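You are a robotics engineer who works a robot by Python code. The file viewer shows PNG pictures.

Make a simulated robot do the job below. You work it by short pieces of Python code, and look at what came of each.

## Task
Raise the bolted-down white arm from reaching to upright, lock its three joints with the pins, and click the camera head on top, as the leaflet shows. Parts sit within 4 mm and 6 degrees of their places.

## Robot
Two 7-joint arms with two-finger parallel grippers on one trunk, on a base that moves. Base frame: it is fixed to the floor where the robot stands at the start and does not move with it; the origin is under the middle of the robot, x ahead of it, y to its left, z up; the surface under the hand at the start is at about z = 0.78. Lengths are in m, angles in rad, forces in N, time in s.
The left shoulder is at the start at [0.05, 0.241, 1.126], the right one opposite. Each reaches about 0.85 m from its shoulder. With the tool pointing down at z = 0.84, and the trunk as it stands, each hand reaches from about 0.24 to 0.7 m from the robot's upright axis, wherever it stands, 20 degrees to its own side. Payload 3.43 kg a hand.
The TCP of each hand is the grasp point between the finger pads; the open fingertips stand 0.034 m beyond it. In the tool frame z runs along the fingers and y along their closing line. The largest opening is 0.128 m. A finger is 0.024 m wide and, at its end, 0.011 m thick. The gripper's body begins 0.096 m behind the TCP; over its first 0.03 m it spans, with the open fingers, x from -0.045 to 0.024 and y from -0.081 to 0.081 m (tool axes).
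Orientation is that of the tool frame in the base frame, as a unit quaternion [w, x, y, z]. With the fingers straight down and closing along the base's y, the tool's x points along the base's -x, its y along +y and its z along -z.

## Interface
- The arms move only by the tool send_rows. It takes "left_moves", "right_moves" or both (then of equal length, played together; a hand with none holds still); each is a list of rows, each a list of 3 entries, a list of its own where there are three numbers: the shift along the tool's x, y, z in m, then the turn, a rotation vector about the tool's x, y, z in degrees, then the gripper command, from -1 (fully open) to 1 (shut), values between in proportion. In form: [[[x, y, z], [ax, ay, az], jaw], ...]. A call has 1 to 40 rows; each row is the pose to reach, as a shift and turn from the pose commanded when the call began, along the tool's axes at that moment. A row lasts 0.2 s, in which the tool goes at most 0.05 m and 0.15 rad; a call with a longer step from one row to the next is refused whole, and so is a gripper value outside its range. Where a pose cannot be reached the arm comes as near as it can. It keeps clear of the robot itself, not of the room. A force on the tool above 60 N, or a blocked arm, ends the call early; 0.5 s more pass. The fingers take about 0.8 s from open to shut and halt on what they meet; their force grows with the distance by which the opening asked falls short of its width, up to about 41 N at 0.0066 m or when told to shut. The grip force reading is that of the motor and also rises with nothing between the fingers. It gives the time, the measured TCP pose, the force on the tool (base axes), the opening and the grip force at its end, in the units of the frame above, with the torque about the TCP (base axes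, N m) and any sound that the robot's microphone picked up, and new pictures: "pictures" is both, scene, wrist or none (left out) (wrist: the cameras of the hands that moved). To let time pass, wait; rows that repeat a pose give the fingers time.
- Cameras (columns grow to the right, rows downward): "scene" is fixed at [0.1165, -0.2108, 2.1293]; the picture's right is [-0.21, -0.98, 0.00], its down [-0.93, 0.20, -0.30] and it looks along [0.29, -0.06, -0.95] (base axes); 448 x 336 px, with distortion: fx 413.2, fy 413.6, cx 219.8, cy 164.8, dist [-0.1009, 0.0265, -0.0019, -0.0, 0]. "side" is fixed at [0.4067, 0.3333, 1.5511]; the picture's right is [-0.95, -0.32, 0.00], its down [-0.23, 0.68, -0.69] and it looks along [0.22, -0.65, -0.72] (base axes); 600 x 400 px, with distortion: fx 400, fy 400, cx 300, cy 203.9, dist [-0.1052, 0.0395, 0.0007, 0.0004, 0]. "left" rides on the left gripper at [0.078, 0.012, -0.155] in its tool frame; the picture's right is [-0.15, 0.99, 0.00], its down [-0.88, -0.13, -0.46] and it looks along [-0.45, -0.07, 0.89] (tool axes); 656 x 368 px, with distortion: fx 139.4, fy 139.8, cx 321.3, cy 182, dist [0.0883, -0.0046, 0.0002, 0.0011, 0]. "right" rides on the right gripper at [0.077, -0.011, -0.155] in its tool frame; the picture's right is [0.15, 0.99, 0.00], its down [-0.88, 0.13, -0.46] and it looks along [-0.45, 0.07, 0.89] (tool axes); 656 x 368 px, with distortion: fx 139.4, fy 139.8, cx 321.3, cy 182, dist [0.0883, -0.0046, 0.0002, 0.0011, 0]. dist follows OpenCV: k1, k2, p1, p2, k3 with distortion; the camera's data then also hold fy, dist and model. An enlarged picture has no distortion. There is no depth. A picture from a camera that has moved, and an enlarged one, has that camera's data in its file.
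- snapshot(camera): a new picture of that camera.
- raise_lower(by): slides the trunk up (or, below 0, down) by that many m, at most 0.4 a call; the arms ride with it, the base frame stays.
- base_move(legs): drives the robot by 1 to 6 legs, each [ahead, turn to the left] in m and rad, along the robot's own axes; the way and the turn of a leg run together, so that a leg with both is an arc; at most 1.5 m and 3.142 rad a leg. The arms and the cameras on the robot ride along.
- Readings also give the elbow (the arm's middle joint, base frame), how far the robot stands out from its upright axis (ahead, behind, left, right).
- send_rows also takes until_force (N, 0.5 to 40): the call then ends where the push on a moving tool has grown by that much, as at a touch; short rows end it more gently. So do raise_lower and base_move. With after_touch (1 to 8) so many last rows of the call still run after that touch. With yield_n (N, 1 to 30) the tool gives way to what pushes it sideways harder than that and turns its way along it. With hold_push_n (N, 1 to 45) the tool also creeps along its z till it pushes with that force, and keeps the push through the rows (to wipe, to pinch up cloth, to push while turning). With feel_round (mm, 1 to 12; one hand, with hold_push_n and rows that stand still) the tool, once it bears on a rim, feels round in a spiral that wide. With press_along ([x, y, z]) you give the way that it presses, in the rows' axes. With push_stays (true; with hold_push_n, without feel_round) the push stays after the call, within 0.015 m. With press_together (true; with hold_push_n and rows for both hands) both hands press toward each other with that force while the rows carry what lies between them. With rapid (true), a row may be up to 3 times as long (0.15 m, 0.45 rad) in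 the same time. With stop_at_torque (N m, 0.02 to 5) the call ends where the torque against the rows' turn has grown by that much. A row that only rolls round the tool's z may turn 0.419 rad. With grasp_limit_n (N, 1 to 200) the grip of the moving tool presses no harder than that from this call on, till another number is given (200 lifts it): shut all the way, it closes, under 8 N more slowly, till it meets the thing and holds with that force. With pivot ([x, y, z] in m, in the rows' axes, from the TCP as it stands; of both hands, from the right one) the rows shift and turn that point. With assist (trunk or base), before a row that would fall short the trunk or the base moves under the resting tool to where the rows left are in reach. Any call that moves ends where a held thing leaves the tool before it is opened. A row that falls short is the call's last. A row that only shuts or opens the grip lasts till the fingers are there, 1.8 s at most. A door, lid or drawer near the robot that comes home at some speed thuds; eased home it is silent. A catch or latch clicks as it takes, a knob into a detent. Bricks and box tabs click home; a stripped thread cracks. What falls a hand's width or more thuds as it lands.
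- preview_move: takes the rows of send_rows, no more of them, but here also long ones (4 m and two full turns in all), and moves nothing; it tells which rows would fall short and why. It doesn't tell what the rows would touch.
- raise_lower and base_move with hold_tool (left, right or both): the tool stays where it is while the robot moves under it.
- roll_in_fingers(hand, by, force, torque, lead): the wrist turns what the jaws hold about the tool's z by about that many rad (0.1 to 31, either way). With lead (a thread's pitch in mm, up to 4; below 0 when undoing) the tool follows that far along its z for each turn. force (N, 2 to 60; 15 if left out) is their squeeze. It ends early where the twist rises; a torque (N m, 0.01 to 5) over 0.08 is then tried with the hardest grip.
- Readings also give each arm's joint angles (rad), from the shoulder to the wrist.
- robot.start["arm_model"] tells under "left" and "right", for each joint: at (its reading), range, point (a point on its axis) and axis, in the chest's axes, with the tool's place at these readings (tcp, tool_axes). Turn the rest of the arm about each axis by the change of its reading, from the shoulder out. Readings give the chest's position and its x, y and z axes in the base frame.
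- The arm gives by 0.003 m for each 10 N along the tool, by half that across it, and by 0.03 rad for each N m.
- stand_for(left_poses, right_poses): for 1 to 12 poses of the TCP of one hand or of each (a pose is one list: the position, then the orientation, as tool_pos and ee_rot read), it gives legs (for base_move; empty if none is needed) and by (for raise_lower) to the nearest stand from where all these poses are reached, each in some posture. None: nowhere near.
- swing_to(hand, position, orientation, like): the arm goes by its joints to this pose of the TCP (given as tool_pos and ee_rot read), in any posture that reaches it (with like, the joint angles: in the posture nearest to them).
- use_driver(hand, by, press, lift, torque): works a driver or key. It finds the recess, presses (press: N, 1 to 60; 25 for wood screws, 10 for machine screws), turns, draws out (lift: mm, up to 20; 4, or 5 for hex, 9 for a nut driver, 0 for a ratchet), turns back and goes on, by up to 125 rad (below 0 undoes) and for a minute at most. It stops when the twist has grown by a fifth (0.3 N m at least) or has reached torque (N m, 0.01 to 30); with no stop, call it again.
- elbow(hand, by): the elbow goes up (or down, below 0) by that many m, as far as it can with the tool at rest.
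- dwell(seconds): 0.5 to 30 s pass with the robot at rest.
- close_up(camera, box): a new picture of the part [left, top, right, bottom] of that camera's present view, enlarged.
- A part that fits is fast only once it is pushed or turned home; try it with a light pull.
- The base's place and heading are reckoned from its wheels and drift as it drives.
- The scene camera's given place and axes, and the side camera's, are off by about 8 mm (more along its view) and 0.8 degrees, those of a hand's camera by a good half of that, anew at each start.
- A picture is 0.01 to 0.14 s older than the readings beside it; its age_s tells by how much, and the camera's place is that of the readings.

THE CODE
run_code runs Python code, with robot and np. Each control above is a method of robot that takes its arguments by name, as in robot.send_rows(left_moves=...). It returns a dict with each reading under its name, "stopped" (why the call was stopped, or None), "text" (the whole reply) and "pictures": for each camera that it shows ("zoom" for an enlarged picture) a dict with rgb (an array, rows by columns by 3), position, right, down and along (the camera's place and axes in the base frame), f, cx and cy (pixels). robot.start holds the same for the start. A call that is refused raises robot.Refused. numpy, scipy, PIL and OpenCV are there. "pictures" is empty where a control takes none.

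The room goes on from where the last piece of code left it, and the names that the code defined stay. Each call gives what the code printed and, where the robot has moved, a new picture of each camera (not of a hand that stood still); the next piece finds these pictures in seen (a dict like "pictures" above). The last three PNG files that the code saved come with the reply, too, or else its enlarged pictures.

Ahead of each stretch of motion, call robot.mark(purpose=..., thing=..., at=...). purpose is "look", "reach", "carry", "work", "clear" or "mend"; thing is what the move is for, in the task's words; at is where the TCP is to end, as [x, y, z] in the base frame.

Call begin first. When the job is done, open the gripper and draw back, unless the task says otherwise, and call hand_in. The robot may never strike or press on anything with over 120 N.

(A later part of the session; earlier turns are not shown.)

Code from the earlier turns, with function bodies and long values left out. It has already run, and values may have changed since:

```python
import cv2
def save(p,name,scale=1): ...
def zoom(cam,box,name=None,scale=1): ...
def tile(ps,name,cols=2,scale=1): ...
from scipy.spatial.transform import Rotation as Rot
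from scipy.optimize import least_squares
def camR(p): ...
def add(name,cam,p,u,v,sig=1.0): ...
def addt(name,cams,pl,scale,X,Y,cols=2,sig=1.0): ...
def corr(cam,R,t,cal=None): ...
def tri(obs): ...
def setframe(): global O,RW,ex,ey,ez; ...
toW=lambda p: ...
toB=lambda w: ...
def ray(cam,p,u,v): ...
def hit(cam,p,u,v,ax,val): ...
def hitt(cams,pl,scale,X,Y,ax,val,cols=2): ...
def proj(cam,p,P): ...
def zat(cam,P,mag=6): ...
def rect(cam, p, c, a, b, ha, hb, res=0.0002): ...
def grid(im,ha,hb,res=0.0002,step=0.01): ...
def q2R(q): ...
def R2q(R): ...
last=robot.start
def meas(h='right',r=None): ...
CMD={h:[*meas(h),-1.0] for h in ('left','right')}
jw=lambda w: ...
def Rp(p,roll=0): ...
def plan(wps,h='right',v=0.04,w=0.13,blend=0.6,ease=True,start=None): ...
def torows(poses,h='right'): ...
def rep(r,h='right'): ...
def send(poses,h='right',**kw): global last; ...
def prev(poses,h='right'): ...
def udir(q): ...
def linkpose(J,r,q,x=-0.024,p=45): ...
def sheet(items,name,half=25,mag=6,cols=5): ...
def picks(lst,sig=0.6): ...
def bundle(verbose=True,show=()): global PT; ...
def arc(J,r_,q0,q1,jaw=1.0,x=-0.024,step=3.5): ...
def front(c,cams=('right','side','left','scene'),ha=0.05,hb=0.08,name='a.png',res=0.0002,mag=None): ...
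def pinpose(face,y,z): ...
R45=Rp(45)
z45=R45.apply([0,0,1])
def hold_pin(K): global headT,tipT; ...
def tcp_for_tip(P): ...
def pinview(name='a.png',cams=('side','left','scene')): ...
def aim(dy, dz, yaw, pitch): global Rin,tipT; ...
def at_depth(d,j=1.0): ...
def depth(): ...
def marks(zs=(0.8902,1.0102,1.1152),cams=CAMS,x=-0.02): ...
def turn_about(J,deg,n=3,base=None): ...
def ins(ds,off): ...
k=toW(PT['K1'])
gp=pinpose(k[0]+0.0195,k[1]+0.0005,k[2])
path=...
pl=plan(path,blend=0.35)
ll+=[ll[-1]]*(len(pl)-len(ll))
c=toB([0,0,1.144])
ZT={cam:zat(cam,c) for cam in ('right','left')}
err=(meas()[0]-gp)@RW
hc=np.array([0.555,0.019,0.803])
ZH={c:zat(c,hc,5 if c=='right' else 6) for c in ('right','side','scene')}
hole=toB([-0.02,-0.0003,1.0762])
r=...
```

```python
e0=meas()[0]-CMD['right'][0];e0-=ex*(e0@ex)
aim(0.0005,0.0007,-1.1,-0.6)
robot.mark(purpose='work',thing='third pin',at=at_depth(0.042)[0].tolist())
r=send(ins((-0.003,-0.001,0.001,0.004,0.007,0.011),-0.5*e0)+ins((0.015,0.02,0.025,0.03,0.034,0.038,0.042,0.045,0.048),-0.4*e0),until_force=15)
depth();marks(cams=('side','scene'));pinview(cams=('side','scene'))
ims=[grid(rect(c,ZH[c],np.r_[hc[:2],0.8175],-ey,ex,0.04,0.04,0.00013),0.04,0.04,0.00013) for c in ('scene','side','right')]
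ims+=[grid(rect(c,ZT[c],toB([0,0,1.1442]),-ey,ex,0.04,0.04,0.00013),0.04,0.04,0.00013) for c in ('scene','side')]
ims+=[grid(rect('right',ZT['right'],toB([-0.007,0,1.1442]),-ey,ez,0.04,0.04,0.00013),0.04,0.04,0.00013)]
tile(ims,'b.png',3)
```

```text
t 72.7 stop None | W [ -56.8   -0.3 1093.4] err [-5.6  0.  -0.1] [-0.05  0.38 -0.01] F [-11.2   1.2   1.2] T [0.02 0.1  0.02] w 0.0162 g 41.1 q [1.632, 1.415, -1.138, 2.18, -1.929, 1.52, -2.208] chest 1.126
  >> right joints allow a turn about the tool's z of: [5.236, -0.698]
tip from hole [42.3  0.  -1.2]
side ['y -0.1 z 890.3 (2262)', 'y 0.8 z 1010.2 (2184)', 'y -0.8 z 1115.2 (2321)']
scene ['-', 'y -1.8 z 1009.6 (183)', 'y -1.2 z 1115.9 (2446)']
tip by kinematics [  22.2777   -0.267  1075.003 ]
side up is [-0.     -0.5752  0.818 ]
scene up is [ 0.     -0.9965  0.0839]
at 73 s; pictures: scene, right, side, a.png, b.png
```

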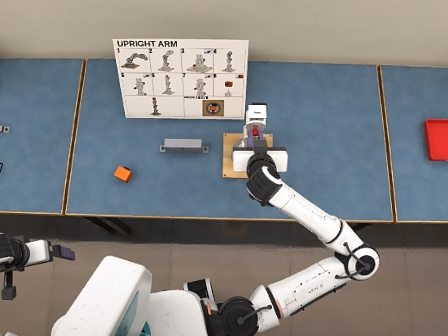

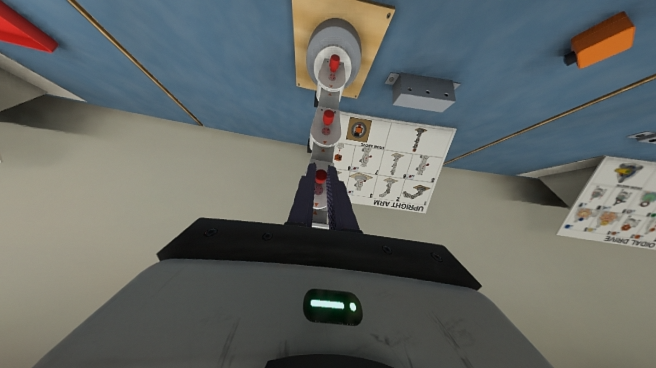

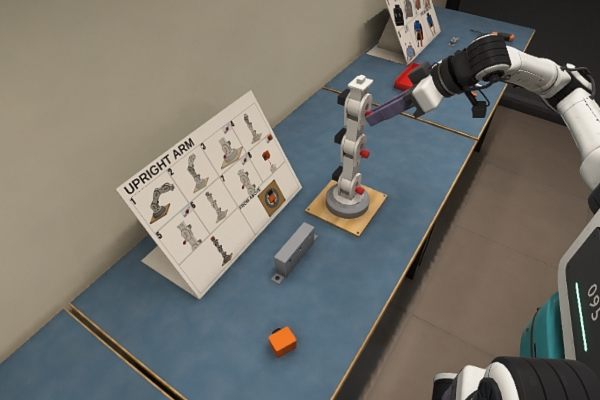

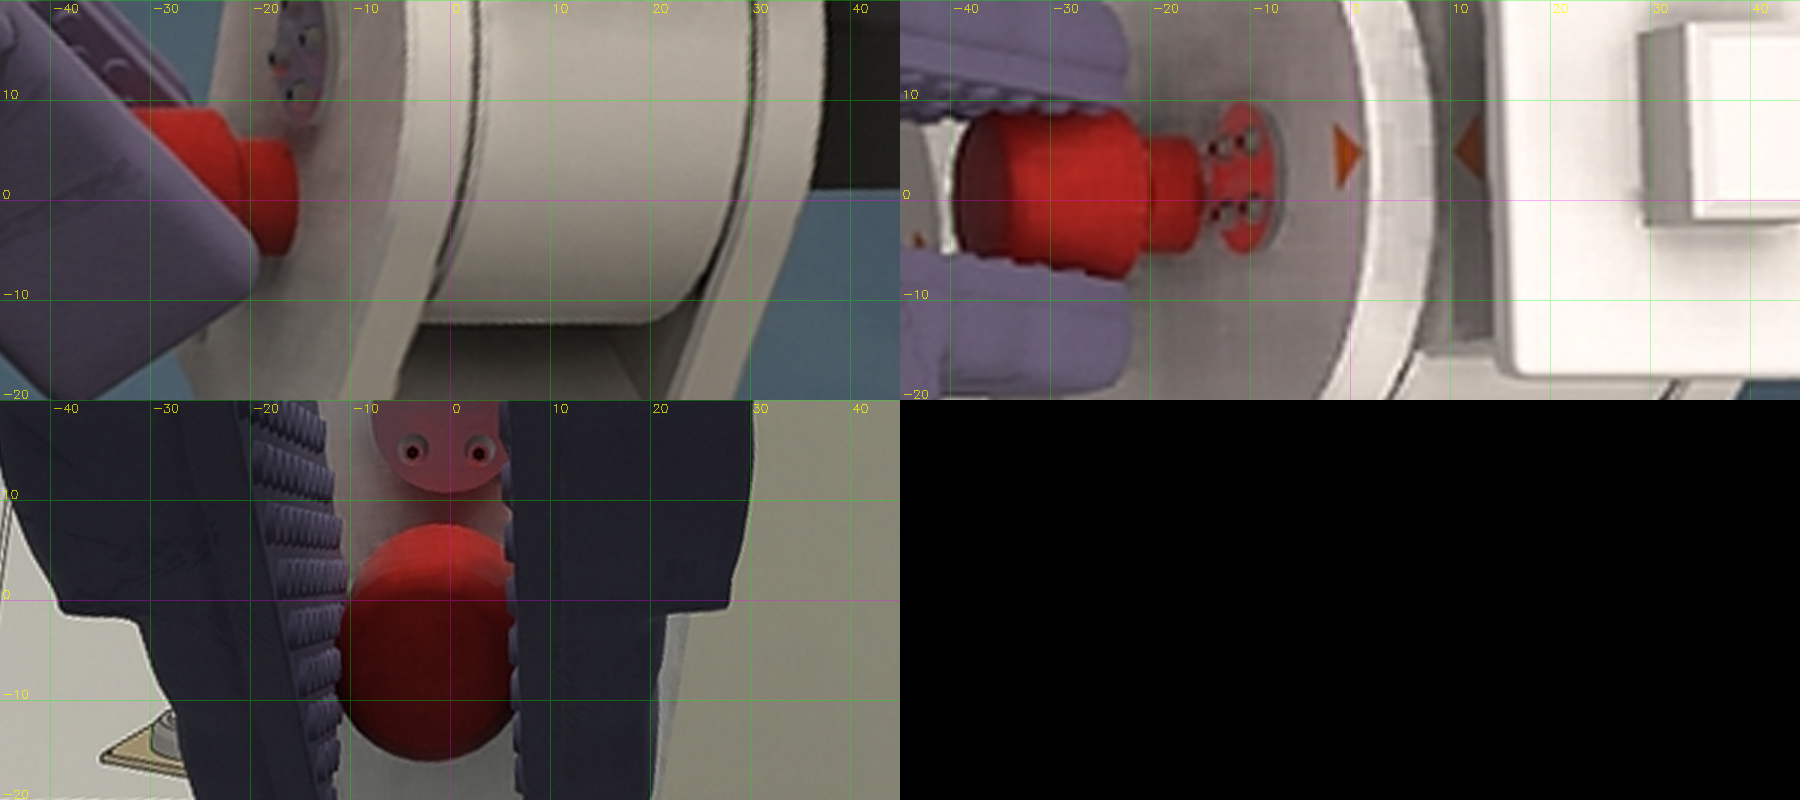

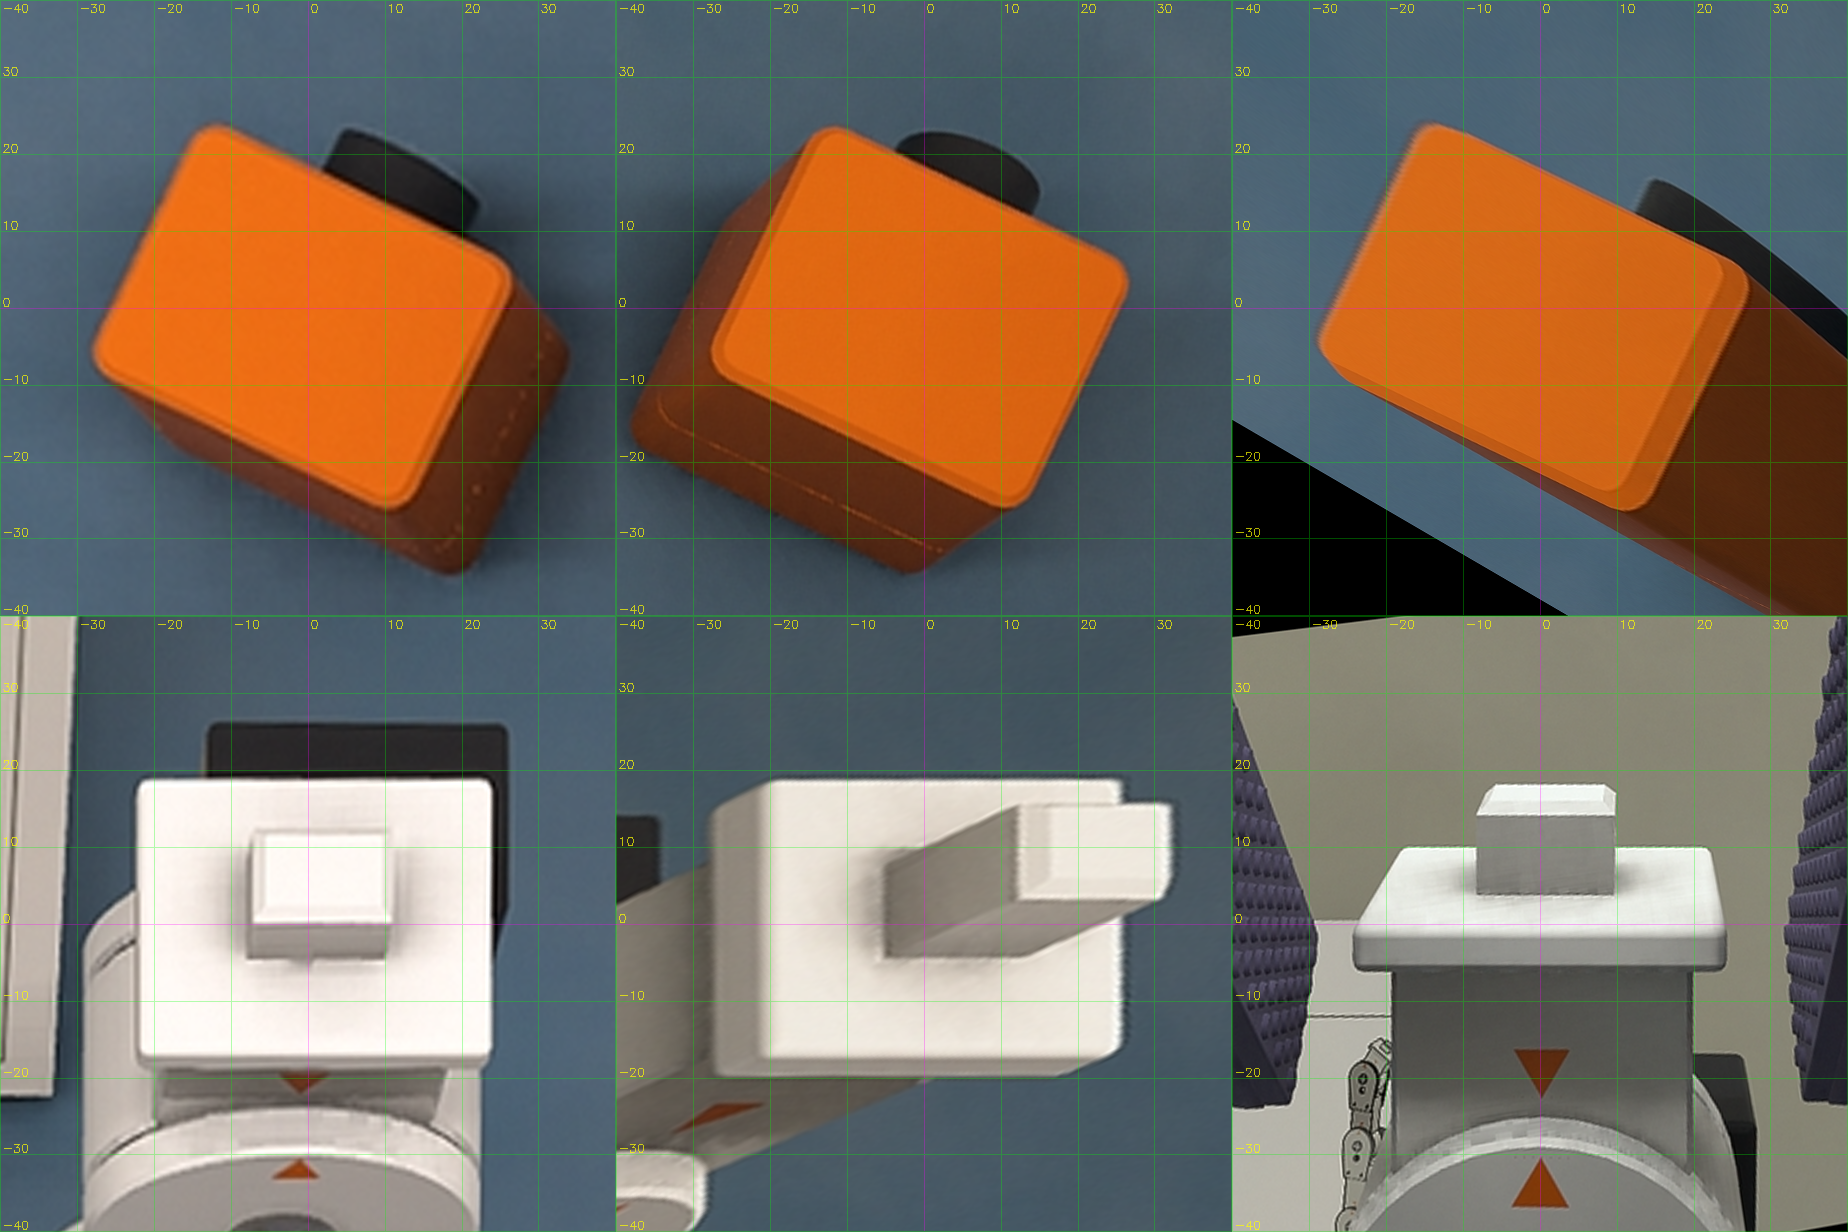

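```python
res_=[]
for c in ('scene','side'):
    im=rect(c,ZH[c],np.r_[hc[:2],0.8175],-ey,ex,0.04,0.04,0.0001).astype(int)
    m=((im[...,0]>175)&(im[...,2]<70)).astype(np.uint8)
    cn=max(cv2.findContours(m,cv2.RETR_EXTERNAL,cv2.CHAIN_APPROX_NONE)[0],key=len);(u,v),(w,h),an=cv2.minAreaRect(cn)
    print(c,u/10-40,40-v/10,w/10,h/10,an);res_.append((u/1e4-0.04,0.04-v/1e4,an%90))
u,v,an=np.mean(res_,0);HC=np.r_[hc[:2],0.8175]-u*ey+v*ex;print(HC,toW(HC),an)
Rpick=Rot.from_rotvec(-ez*np.radians(an))*Rp(90);Rplace=Rot.from_rotvec(-ez*np.pi)*Rp(90)
gh=np.r_[HC[:2],0.824];top=toB([0.0009,-0.001,1.145])
Rmid=Rot.from_rotvec(-ez*np.radians(100))*Rp(90)
seq=[(toB([-0.08,0,1.11]),R45,0),(gh+0.06*ez,Rpick,0),(gh,Rpick,0),(gh+0.1*ez,Rpick,0),(toB([-0.04,0.18,1.18]),Rmid,0),(top+0.075*ez,Rplace,0),(top+0.04*ez,Rplace,0)]
prev(seq)
print(robot.stand_for(right_poses=[list(top+0.075*ez)+R2q(Rplace),list(top+0.03*ez)+R2q(Rplace)])['text'])
```

```text
scene -0.7246063232421847 -1.215597534179686 45.672515869140625 35.77958374023437 25.6154842376709
side -0.6769165039062486 -1.1617919921875028 45.571249389648436 35.817404174804686 25.4268741607666
[0.554  0.02   0.8175] [-0.0825  0.4188  0.8175] 25.52117919921875
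right hand would fall short: row 6, 7 (row 6: joint 7 at its end (1 is at the shoulder); short by 0.094 m and 2.478 rad; another posture of the arm reaches the last pose; with assist the robot looks for a place from which the rows are in reach)
legs: [[0.0, -0.785], [0.1061, 0.0], [0.0, 0.785]]
by: 0.1
at 73 s; pictures: scene, side
```

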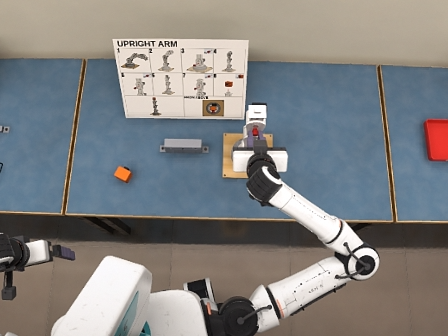

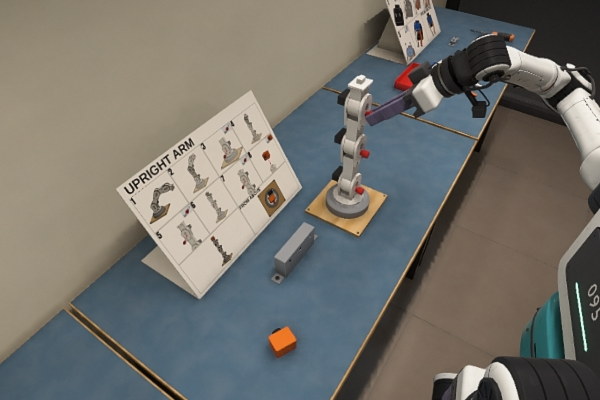

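```python
AM=robot.start['arm_model']['right'];lo,hi=np.array(AM['range']).T
def fk(q,chest):
    p=np.array(AM['tcp']);R=Rot.from_matrix(np.array(AM['tool_axes']).T)
    for i in range(6,-1,-1):
        Q=Rot.from_rotvec(np.array(AM['axis'][i])*(q[i]-AM['at'][i]));c=np.array(AM['point'][i]);p=c+Q.apply(p-c);R=Q*R
    return p+chest,R
qn=np.array(last['right_joint angles']);ch=np.array(last['chest position']);print(fk(qn,ch)[0],last['right_tool_pos'])
def ik(p,R,dz,q0):
    def f(q):
        a,B=fk(q,ch+dz*ez);return np.r_[(a-p)*1000,(B*R.inv()).as_rotvec()*300,0.6*((q-(lo+hi)/2)/(hi-lo)*2)**3]
    s=least_squares(f,np.clip(q0,lo+1e-3,hi-1e-3),bounds=(lo,hi));return np.round(s.x,2),round(float(np.linalg.norm(s.fun[:6])),2)
Qh=Rot.from_rotvec(ez*np.radians(180-an))  # place -> pick
for lean in (0,10,20,30):
    Rpl=Rot.from_rotvec(-ey*np.radians(lean))*Rplace;Rpk=Qh*Rpl;zt=Rpl.apply([0,0,1])
    pp=top+0.012*ez-0.034*zt
    pk=np.r_[HC[:2],0.794]-0.034*Rpk.apply([0,0,1])
    print(lean,'pick',ik(pk,Rpk,0,[1.2,0.8,-1.2,1.2,-1.8,1.3,-1.2]),ik(pk+0.06*ez,Rpk,0,[1.2,0.8,-1.2,1.2,-1.8,1.3,-1.2])[1])
    for dz in (0,0.09): print('   place dz',dz,ik(pp+0.025*ez,Rpl,dz,[1.9,1.0,-1.4,1.2,-1.4,1.8,1.0]))
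```

```text
[ 0.4767 -0.3919  1.0921] [0.4765, -0.3927, 1.0934]
0 pick (array([ 1.51, -0.06, -1.7 ,  0.86, -1.54,  1.44, -1.54]), 0.0) 0.0
   place dz 0 (array([ 2.32,  0.39, -2.51,  0.38, -0.79,  2.01,  0.08]), 0.04)
   place dz 0.09 (array([ 2.21,  0.73, -1.97,  0.93, -1.22,  1.88,  0.4 ]), 0.0)
10 pick (array([ 1.47, -0.09, -1.64,  0.64, -1.41,  1.48, -1.74]), 0.0) 0.0
   place dz 0 (array([ 2.37,  0.7 , -1.95,  0.91, -1.27,  1.9 ,  0.4 ]), 0.0)
   place dz 0.09 (array([ 2.23,  0.9 , -1.86,  1.24, -1.36,  1.78,  0.56]), 0.0)
20 pick (array([ 1.43, -0.27, -1.44,  0.13, -1.45,  1.61, -2.06]), 3.2) 0.05
   place dz 0 (array([ 2.38,  0.87, -1.82,  1.23, -1.41,  1.81,  0.56]), 0.0)
   place dz 0.09 (array([ 2.19,  1.04, -1.73,  1.5 , -1.51,  1.7 ,  0.68]), 0.0)
30 pick (array([ 1.4 , -0.21, -1.43,  0.13, -1.33,  1.66, -2.11]), 23.42) 18.47
   place dz 0 (array([ 2.33,  1.01, -1.68,  1.49, -1.56,  1.74,  0.67]), 0.0)
   place dz 0.09 (array([ 2.11,  1.17, -1.6 ,  1.73, -1.66,  1.63,  0.77]), 0.0)
at 73 s; pictures: none, as the robot has not moved
```

```python
seq=[(toB([-0.08,0,1.11]),R45,0),(gh+0.06*ez,Rpick,0),(gh,Rpick,0),(toB([-0.04,0.15,1.10]),Rmid,0),(top+0.075*ez-0.095*ez,Rmid,0),(top+0.04*ez-0.095*ez,Rmid,0)]
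prev(seq)
pl=plan([(toB([-0.085,0,1.112]),R45,jw(0.04),0.03),(toB([-0.10,0.08,1.09]),Rp(52),jw(0.06)),(gh+0.085*ez-0.02*ey,Rpick,jw(0.07)),(gh+0.05*ez,Rpick,jw(0.07))],blend=0.35)
prev(pl)
```

```text
every row is in reach
every row is in reach
at 73 s; pictures: scene, side
```

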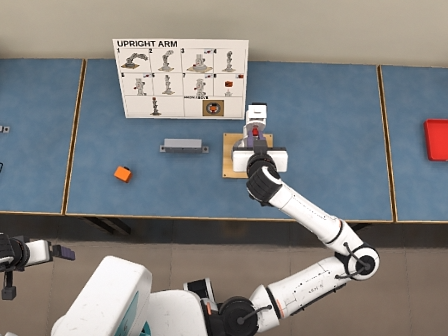

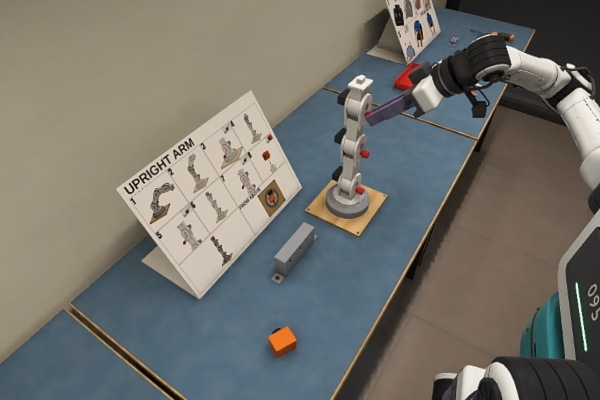

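```python
robot.mark(purpose='clear',thing='third pin',at=toB([-0.085,0,1.112]).tolist())
pr=at_depth(0.0445)[0]-0.4*e0
r=send([(pr,Rin,1.0),(pr,Rin,jw(0.036))])
robot.mark(purpose='reach',thing='camera head',at=gh.tolist())
pl=plan([(toB([-0.085,0,1.112]),R45,jw(0.04),0.03),(toB([-0.10,0.08,1.09]),Rp(52),jw(0.06)),(gh+0.095*ez-0.02*ey,Rpick,jw(0.07)),(gh+0.05*ez,Rpick,jw(0.07),0.03),(gh,Rpick,jw(0.066),0.02)],blend=0.35)
r=send(pl+[pl[-1]])
tile([zat('side',HC),zat('right',HC,4),zat('scene',HC),zat('side',toB([0,0,1.03]),4)],'a.png',2,1.1)
```

```text
t 73.7 stop None | W [ -55.2   -0.4 1092.2] err [-0.4 -0.  -1.3] [-0.05  0.38 -0.01] F [ 0.2 -0.7 -0.5] T [-0.03  0.04  0.  ] w 0.0361 g 0.0 q [1.63, 1.415, -1.138, 2.178, -1.932, 1.518, -2.208] chest 1.126
  >> right joints allow a turn about the tool's z of: [5.236, -0.698]
t 77.6 stop None | W [-84.4 418.4 822.2] err [-1.9 -0.4 -1.8] [0.01 0.11 0.04] F [ 0.4 -0.2 -0.4] T [0.05 0.   0.01] w 0.0666 g 0.1 q [1.414, -0.051, -1.517, 0.867, -1.728, 1.515, -1.531] chest 1.1259
  >> right joints allow a turn about the tool's z of: [4.538, -1.396]
at 78 s; pictures: scene, right, side, a.png
```

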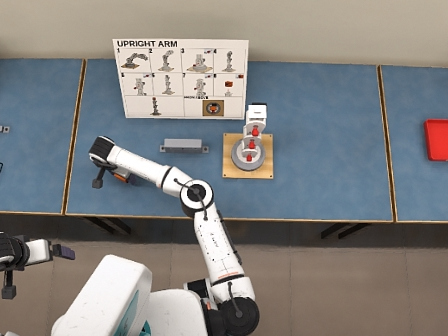

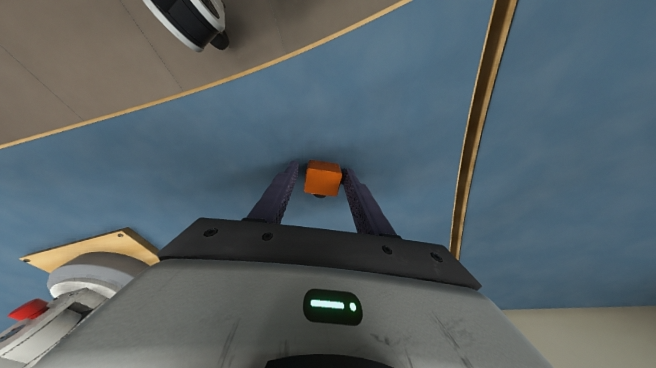

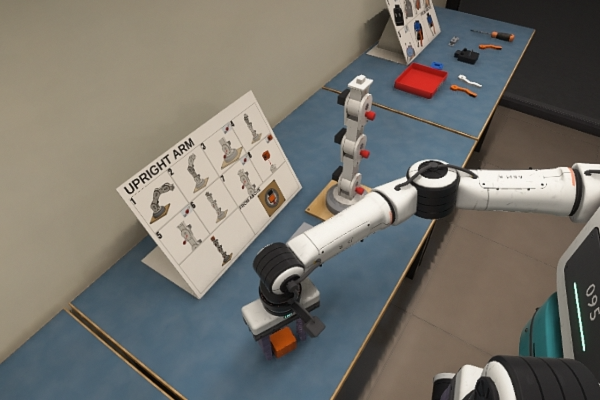

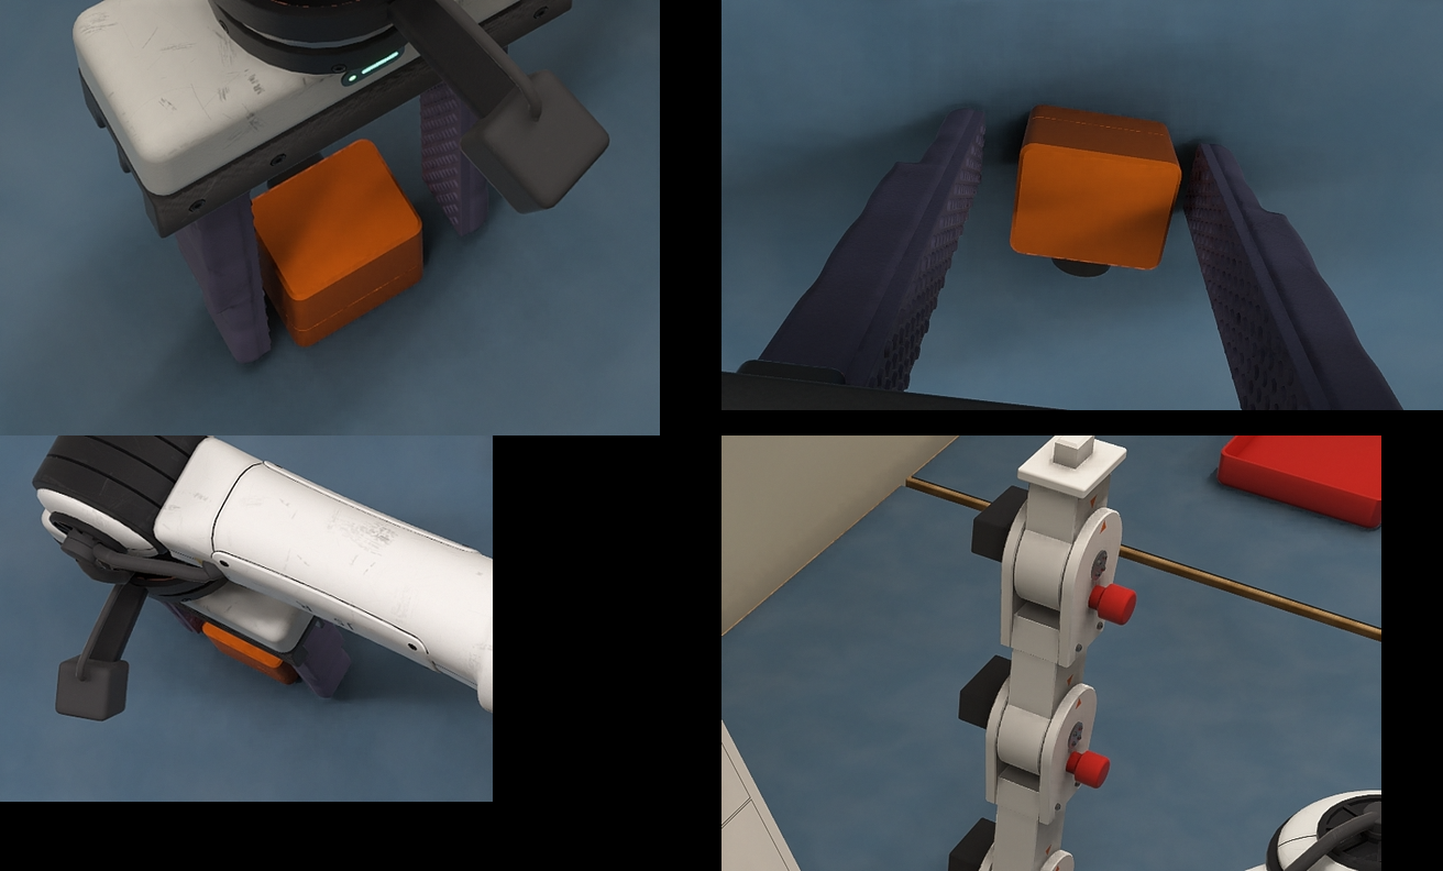

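```python
r=send([(gh,Rpick,1.0)])
p,R=meas();botT=R.inv().apply(np.r_[HC[:2],0.782]-p);print('head bottom in tool',botT*1000);botT[1]=0
Zg=zat('right',HC,5)
im=rect('side',zat('side',HC),HC,-ey,ex,0.04,0.04,0.0001);save(grid(im,0.04,0.04,0.0001),'b.png')
robot.mark(purpose='carry',thing='camera head',at=(top-Rplace.apply(botT)).tolist())
if 0.04<r['right_width']<0.048:
    z0=r['chest position'][2]
    r=robot.raise_lower(by=0.1);last=r
    for h in CMD: CMD[h][0]=CMD[h][0]+0.1*ez
    rep(r)
    hov=top+0.018*ez-Rplace.apply(botT)
    Rm=lambda a:Rot.from_rotvec(-ez*np.radians(a))*Rp(90)
    pl=plan([(toB([-0.06,0.27,1.10]),Rm(95),1.0),(hov+0.075*ey+0.014*ez,Rm(163),1.0),(hov+0.01*ez,Rplace,1.0,0.03),(hov,Rplace,1.0,0.012)],blend=0.7,w=0.135)
    tx=robot.preview_move(right_moves=torows(pl))['text'];print(tx)
    if tx.startswith('every'): r=send(pl+[pl[-1]])
tile([zat('side',top+0.01*ez),zat('right',top,5),zat('scene',top),zat('left',top)],'a.png',2,1.2)
```

```text
t 78.8 stop None | W [-84.3 418.3 822.2] err [-1.8 -0.5 -1.8] [0.25 0.21 0.04] F [-0.  -1.   0.1] T [-0.    0.02  0.01] w 0.0452 g 41.1 q [1.414, -0.051, -1.517, 0.869, -1.728, 1.515, -1.531] chest 1.1259
  >> right joints allow a turn about the tool's z of: [4.538, -1.396]
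head bottom in tool [-1.6389  1.1806 40.1951]
t 80.5 stop None | W [-83.6 419.  921.9] err [-1.1  0.2 -2.1] [0.01 0.11 0.15] F [-0.4 -0.6 -0.7] T [ 0.    0.03 -0.03] w 0.0452 g 40.9 q [1.408, -0.052, -1.511, 0.866, -1.735, 1.517, -1.532] chest 1.2261
every row is in reach
t 85.4 stop None | W [   2.1   -2.1 1202.8] err [-0.5 -1.1 -0.4] [-0.11 -0.01  0.12] F [ 0.4  0.5 -0.3] T [-0.01 -0.02  0.01] w 0.0452 g 41.2 q [2.073, 0.791, -1.749, 1.002, -1.375, 1.915, 0.456] chest 1.2257
  >> right joints allow a turn about the tool's z of: [2.618, -3.491]
at 85 s; pictures: scene, right, left, side, b.png, a.png
```

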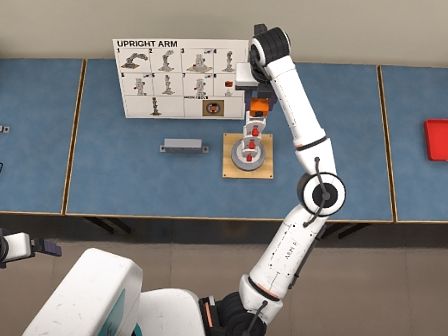

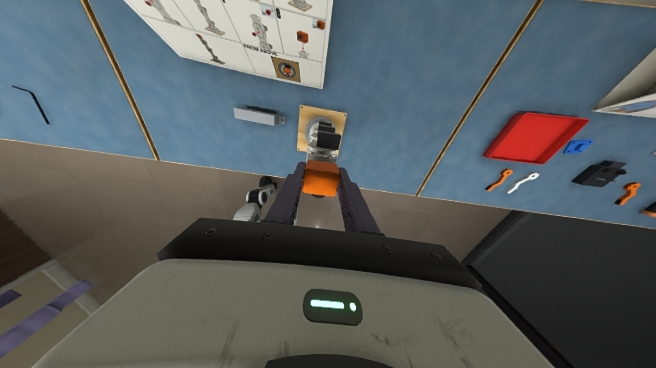

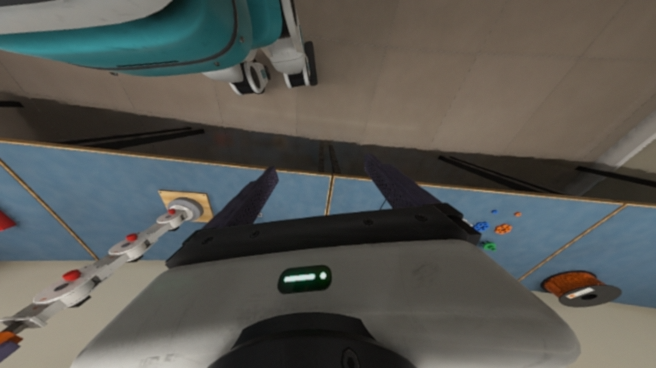

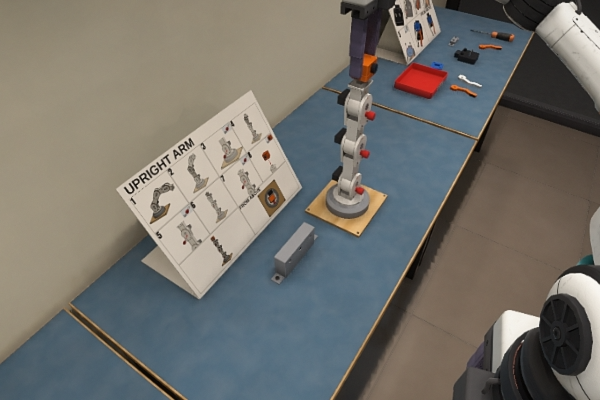

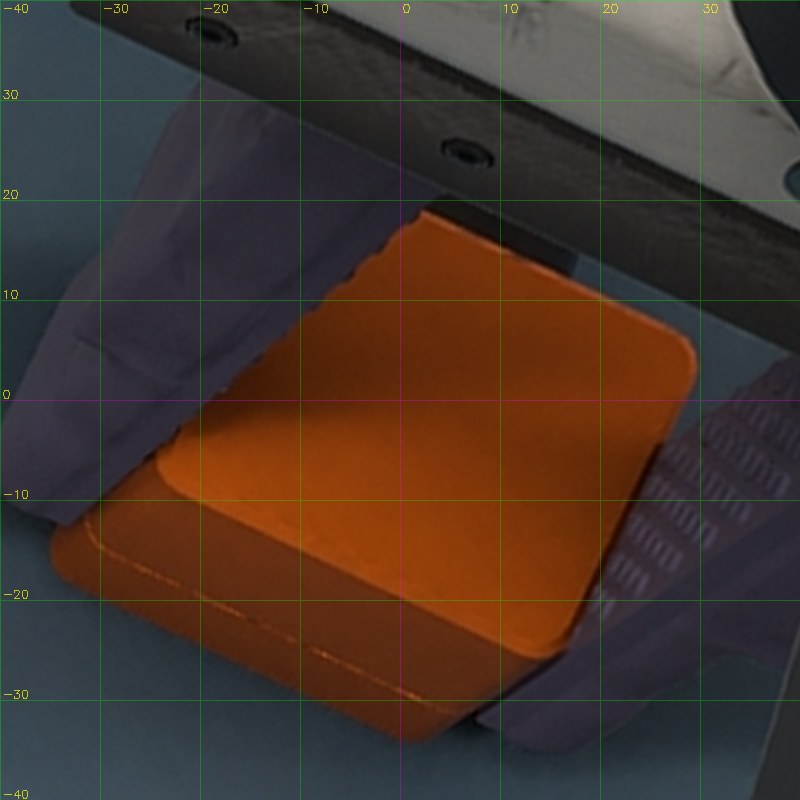

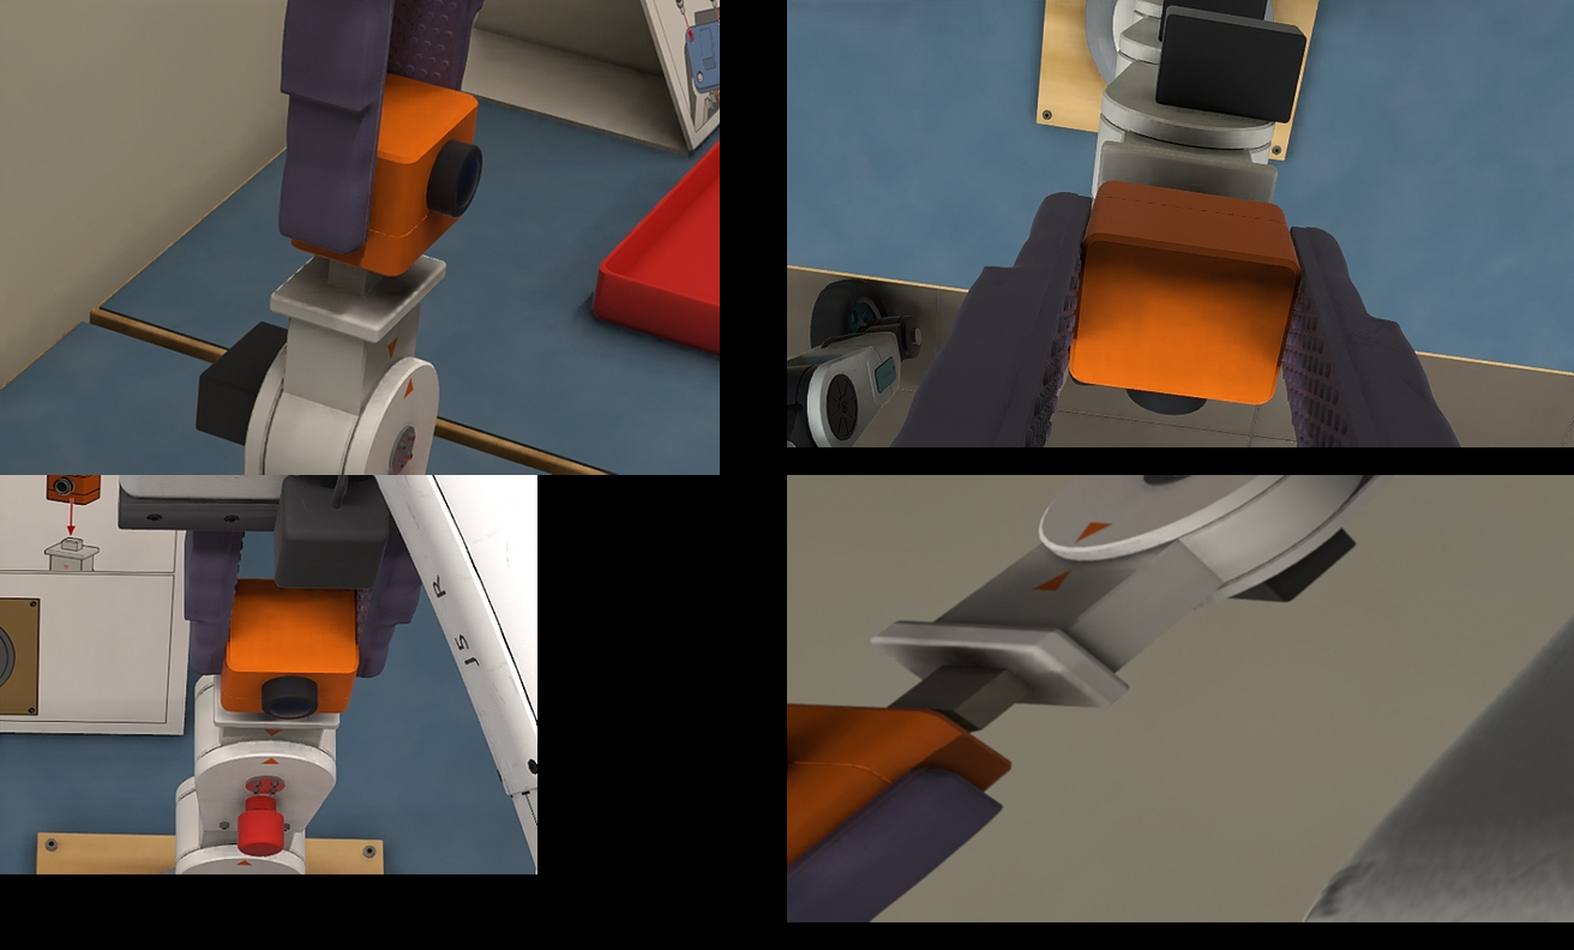

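```python
def headview():
    p,R=meas();b=p+R.apply(botT);print('bottom',toW(b)*1000)
    Z={c:zat(c,top+0.008*ez) for c in ('side','scene','right')};ims=[]
    for z in (1.1445,b[2]):
        for c in Z:
            im=grid(rect(c,Z[c],np.r_[top[:2],z],-ey,ex,0.03,0.026,0.0001),0.03,0.026,0.0001)
            cv2.rectangle(im,(70,80),(530,440),(0,255,255),1);ims.append(im)
    tile(ims,'a.png',3)
headview()
```

```text
bottom [   0.4451   -2.1517 1162.6046]
at 85 s; pictures: a.png
```

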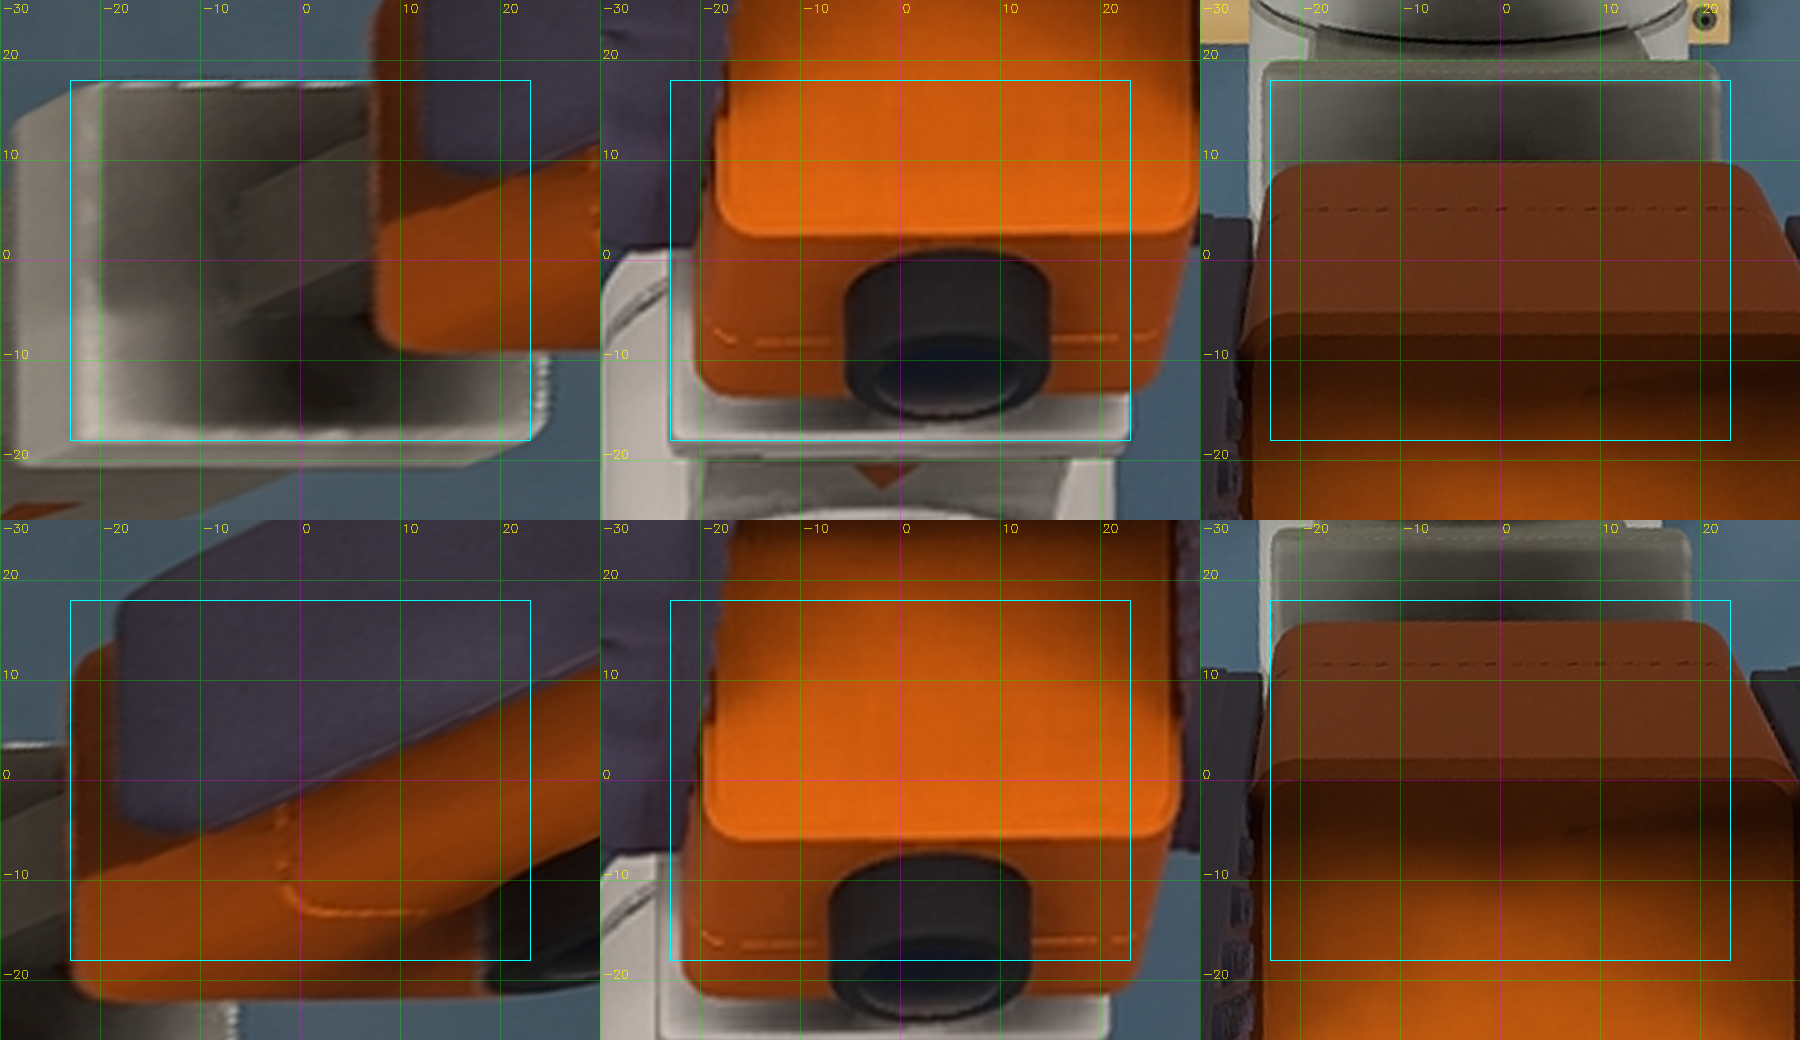

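```python
p,R=meas();botT=R.inv().apply(np.r_[top[:2],1.1613]-0.0033*ex-0.001*ey-p);print(botT*1000)
Rh=Rot.from_rotvec(-ez*np.radians(0.5))*CMD['right'][1];p0=CMD['right'][0]
p1=p0+0.0033*ex+0.001*ey-0.0022*ez
r=send([((p0+p1)/2,Rh,1.0),(p1,Rh,1.0)])
headview()
```

```text
[-4.484  -0.1601 41.4987]
t 86.3 stop None | W [   5.1    0.4 1201.5] err [-0.8  0.4  0.5] [-0.36  0.07  0.28] F [ 0.3 -0.5 -0.1] T [-0.04  0.02  0.01] w 0.0452 g 40.5 q [2.066, 0.782, -1.749, 0.99, -1.375, 1.909, 0.461] chest 1.2257
  >> right joints allow a turn about the tool's z of: [2.618, -3.491]
bottom [   0.5171    0.3554 1160.0067]
at 86 s; pictures: scene, right, side, a.png
```

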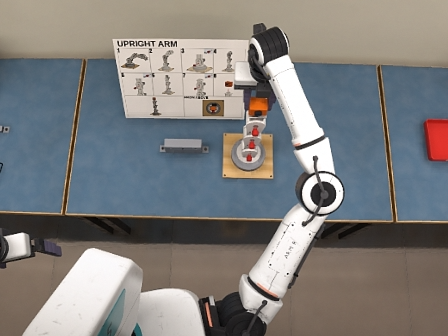

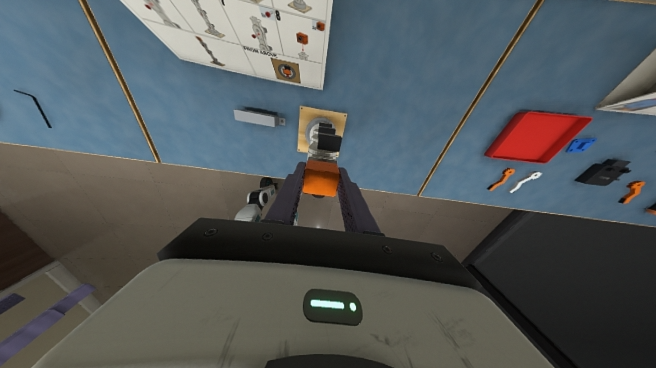

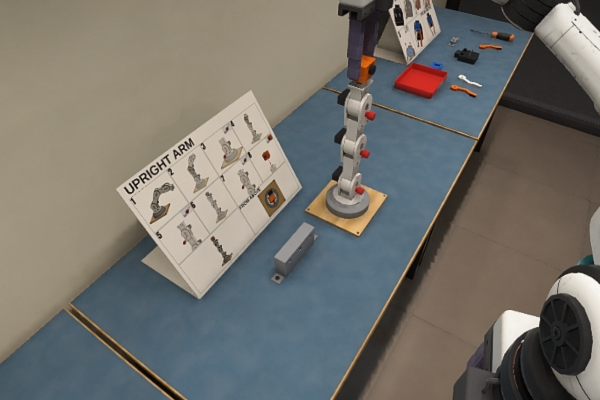

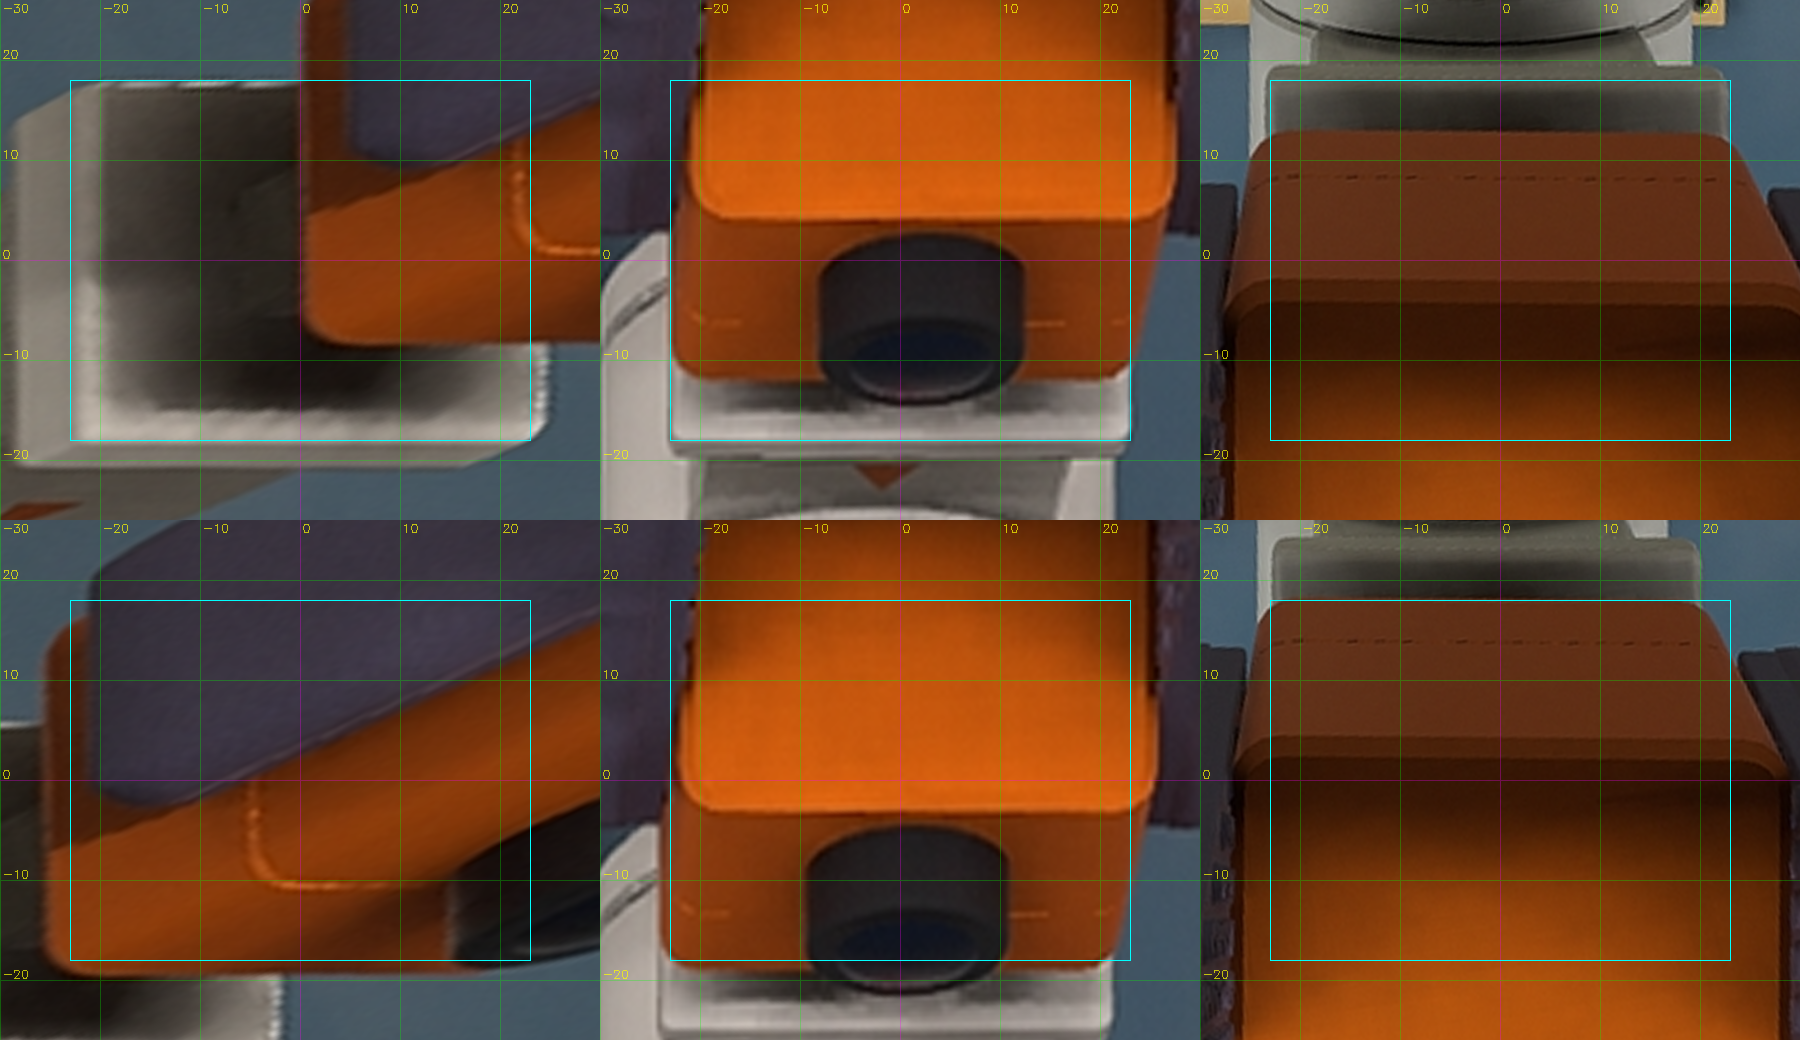

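```python
p2=p1+0.0002*ex-0.0009*ey
robot.mark(purpose='work',thing='camera head',at=(p2-0.0145*ez).tolist())
r=send([(p2-d*ez,Rh,1.0) for d in (0.001,0.003,0.005,0.007,0.009,0.011,0.013,0.015,0.017,0.019,0.021)],until_force=28)
headview();marks(cams=('side','scene'))
tile([zat('side',top+0.01*ez),zat('left',top)],'b.png',2,1.2)
```

```text
t 88.7 stop None | W [   6.1    0.5 1186.8] err [0.  1.4 6.8] [-0.06 -0.47  0.16] F [ 4.9 -0.1 14.4] T [-0.08 -0.03  0.03] w 0.0452 g 41.0 q [2.046, 0.81, -1.745, 1.035, -1.382, 1.876, 0.478] chest 1.2256
  >> right joints allow a turn about the tool's z of: [2.443, -3.491]
  >> heard: snap
bottom [   1.928     0.6293 1145.2659]
side ['y -0.1 z 890.3 (2240)', 'y 0.8 z 1010.2 (2174)', 'y -0.6 z 1115.2 (2195)']
scene ['y -0.0 z 890.1 (2440)', 'y 0.6 z 1010.4 (2407)', 'y -1.0 z 1115.9 (2341)']
at 89 s; pictures: scene, right, side, a.png, b.png
```

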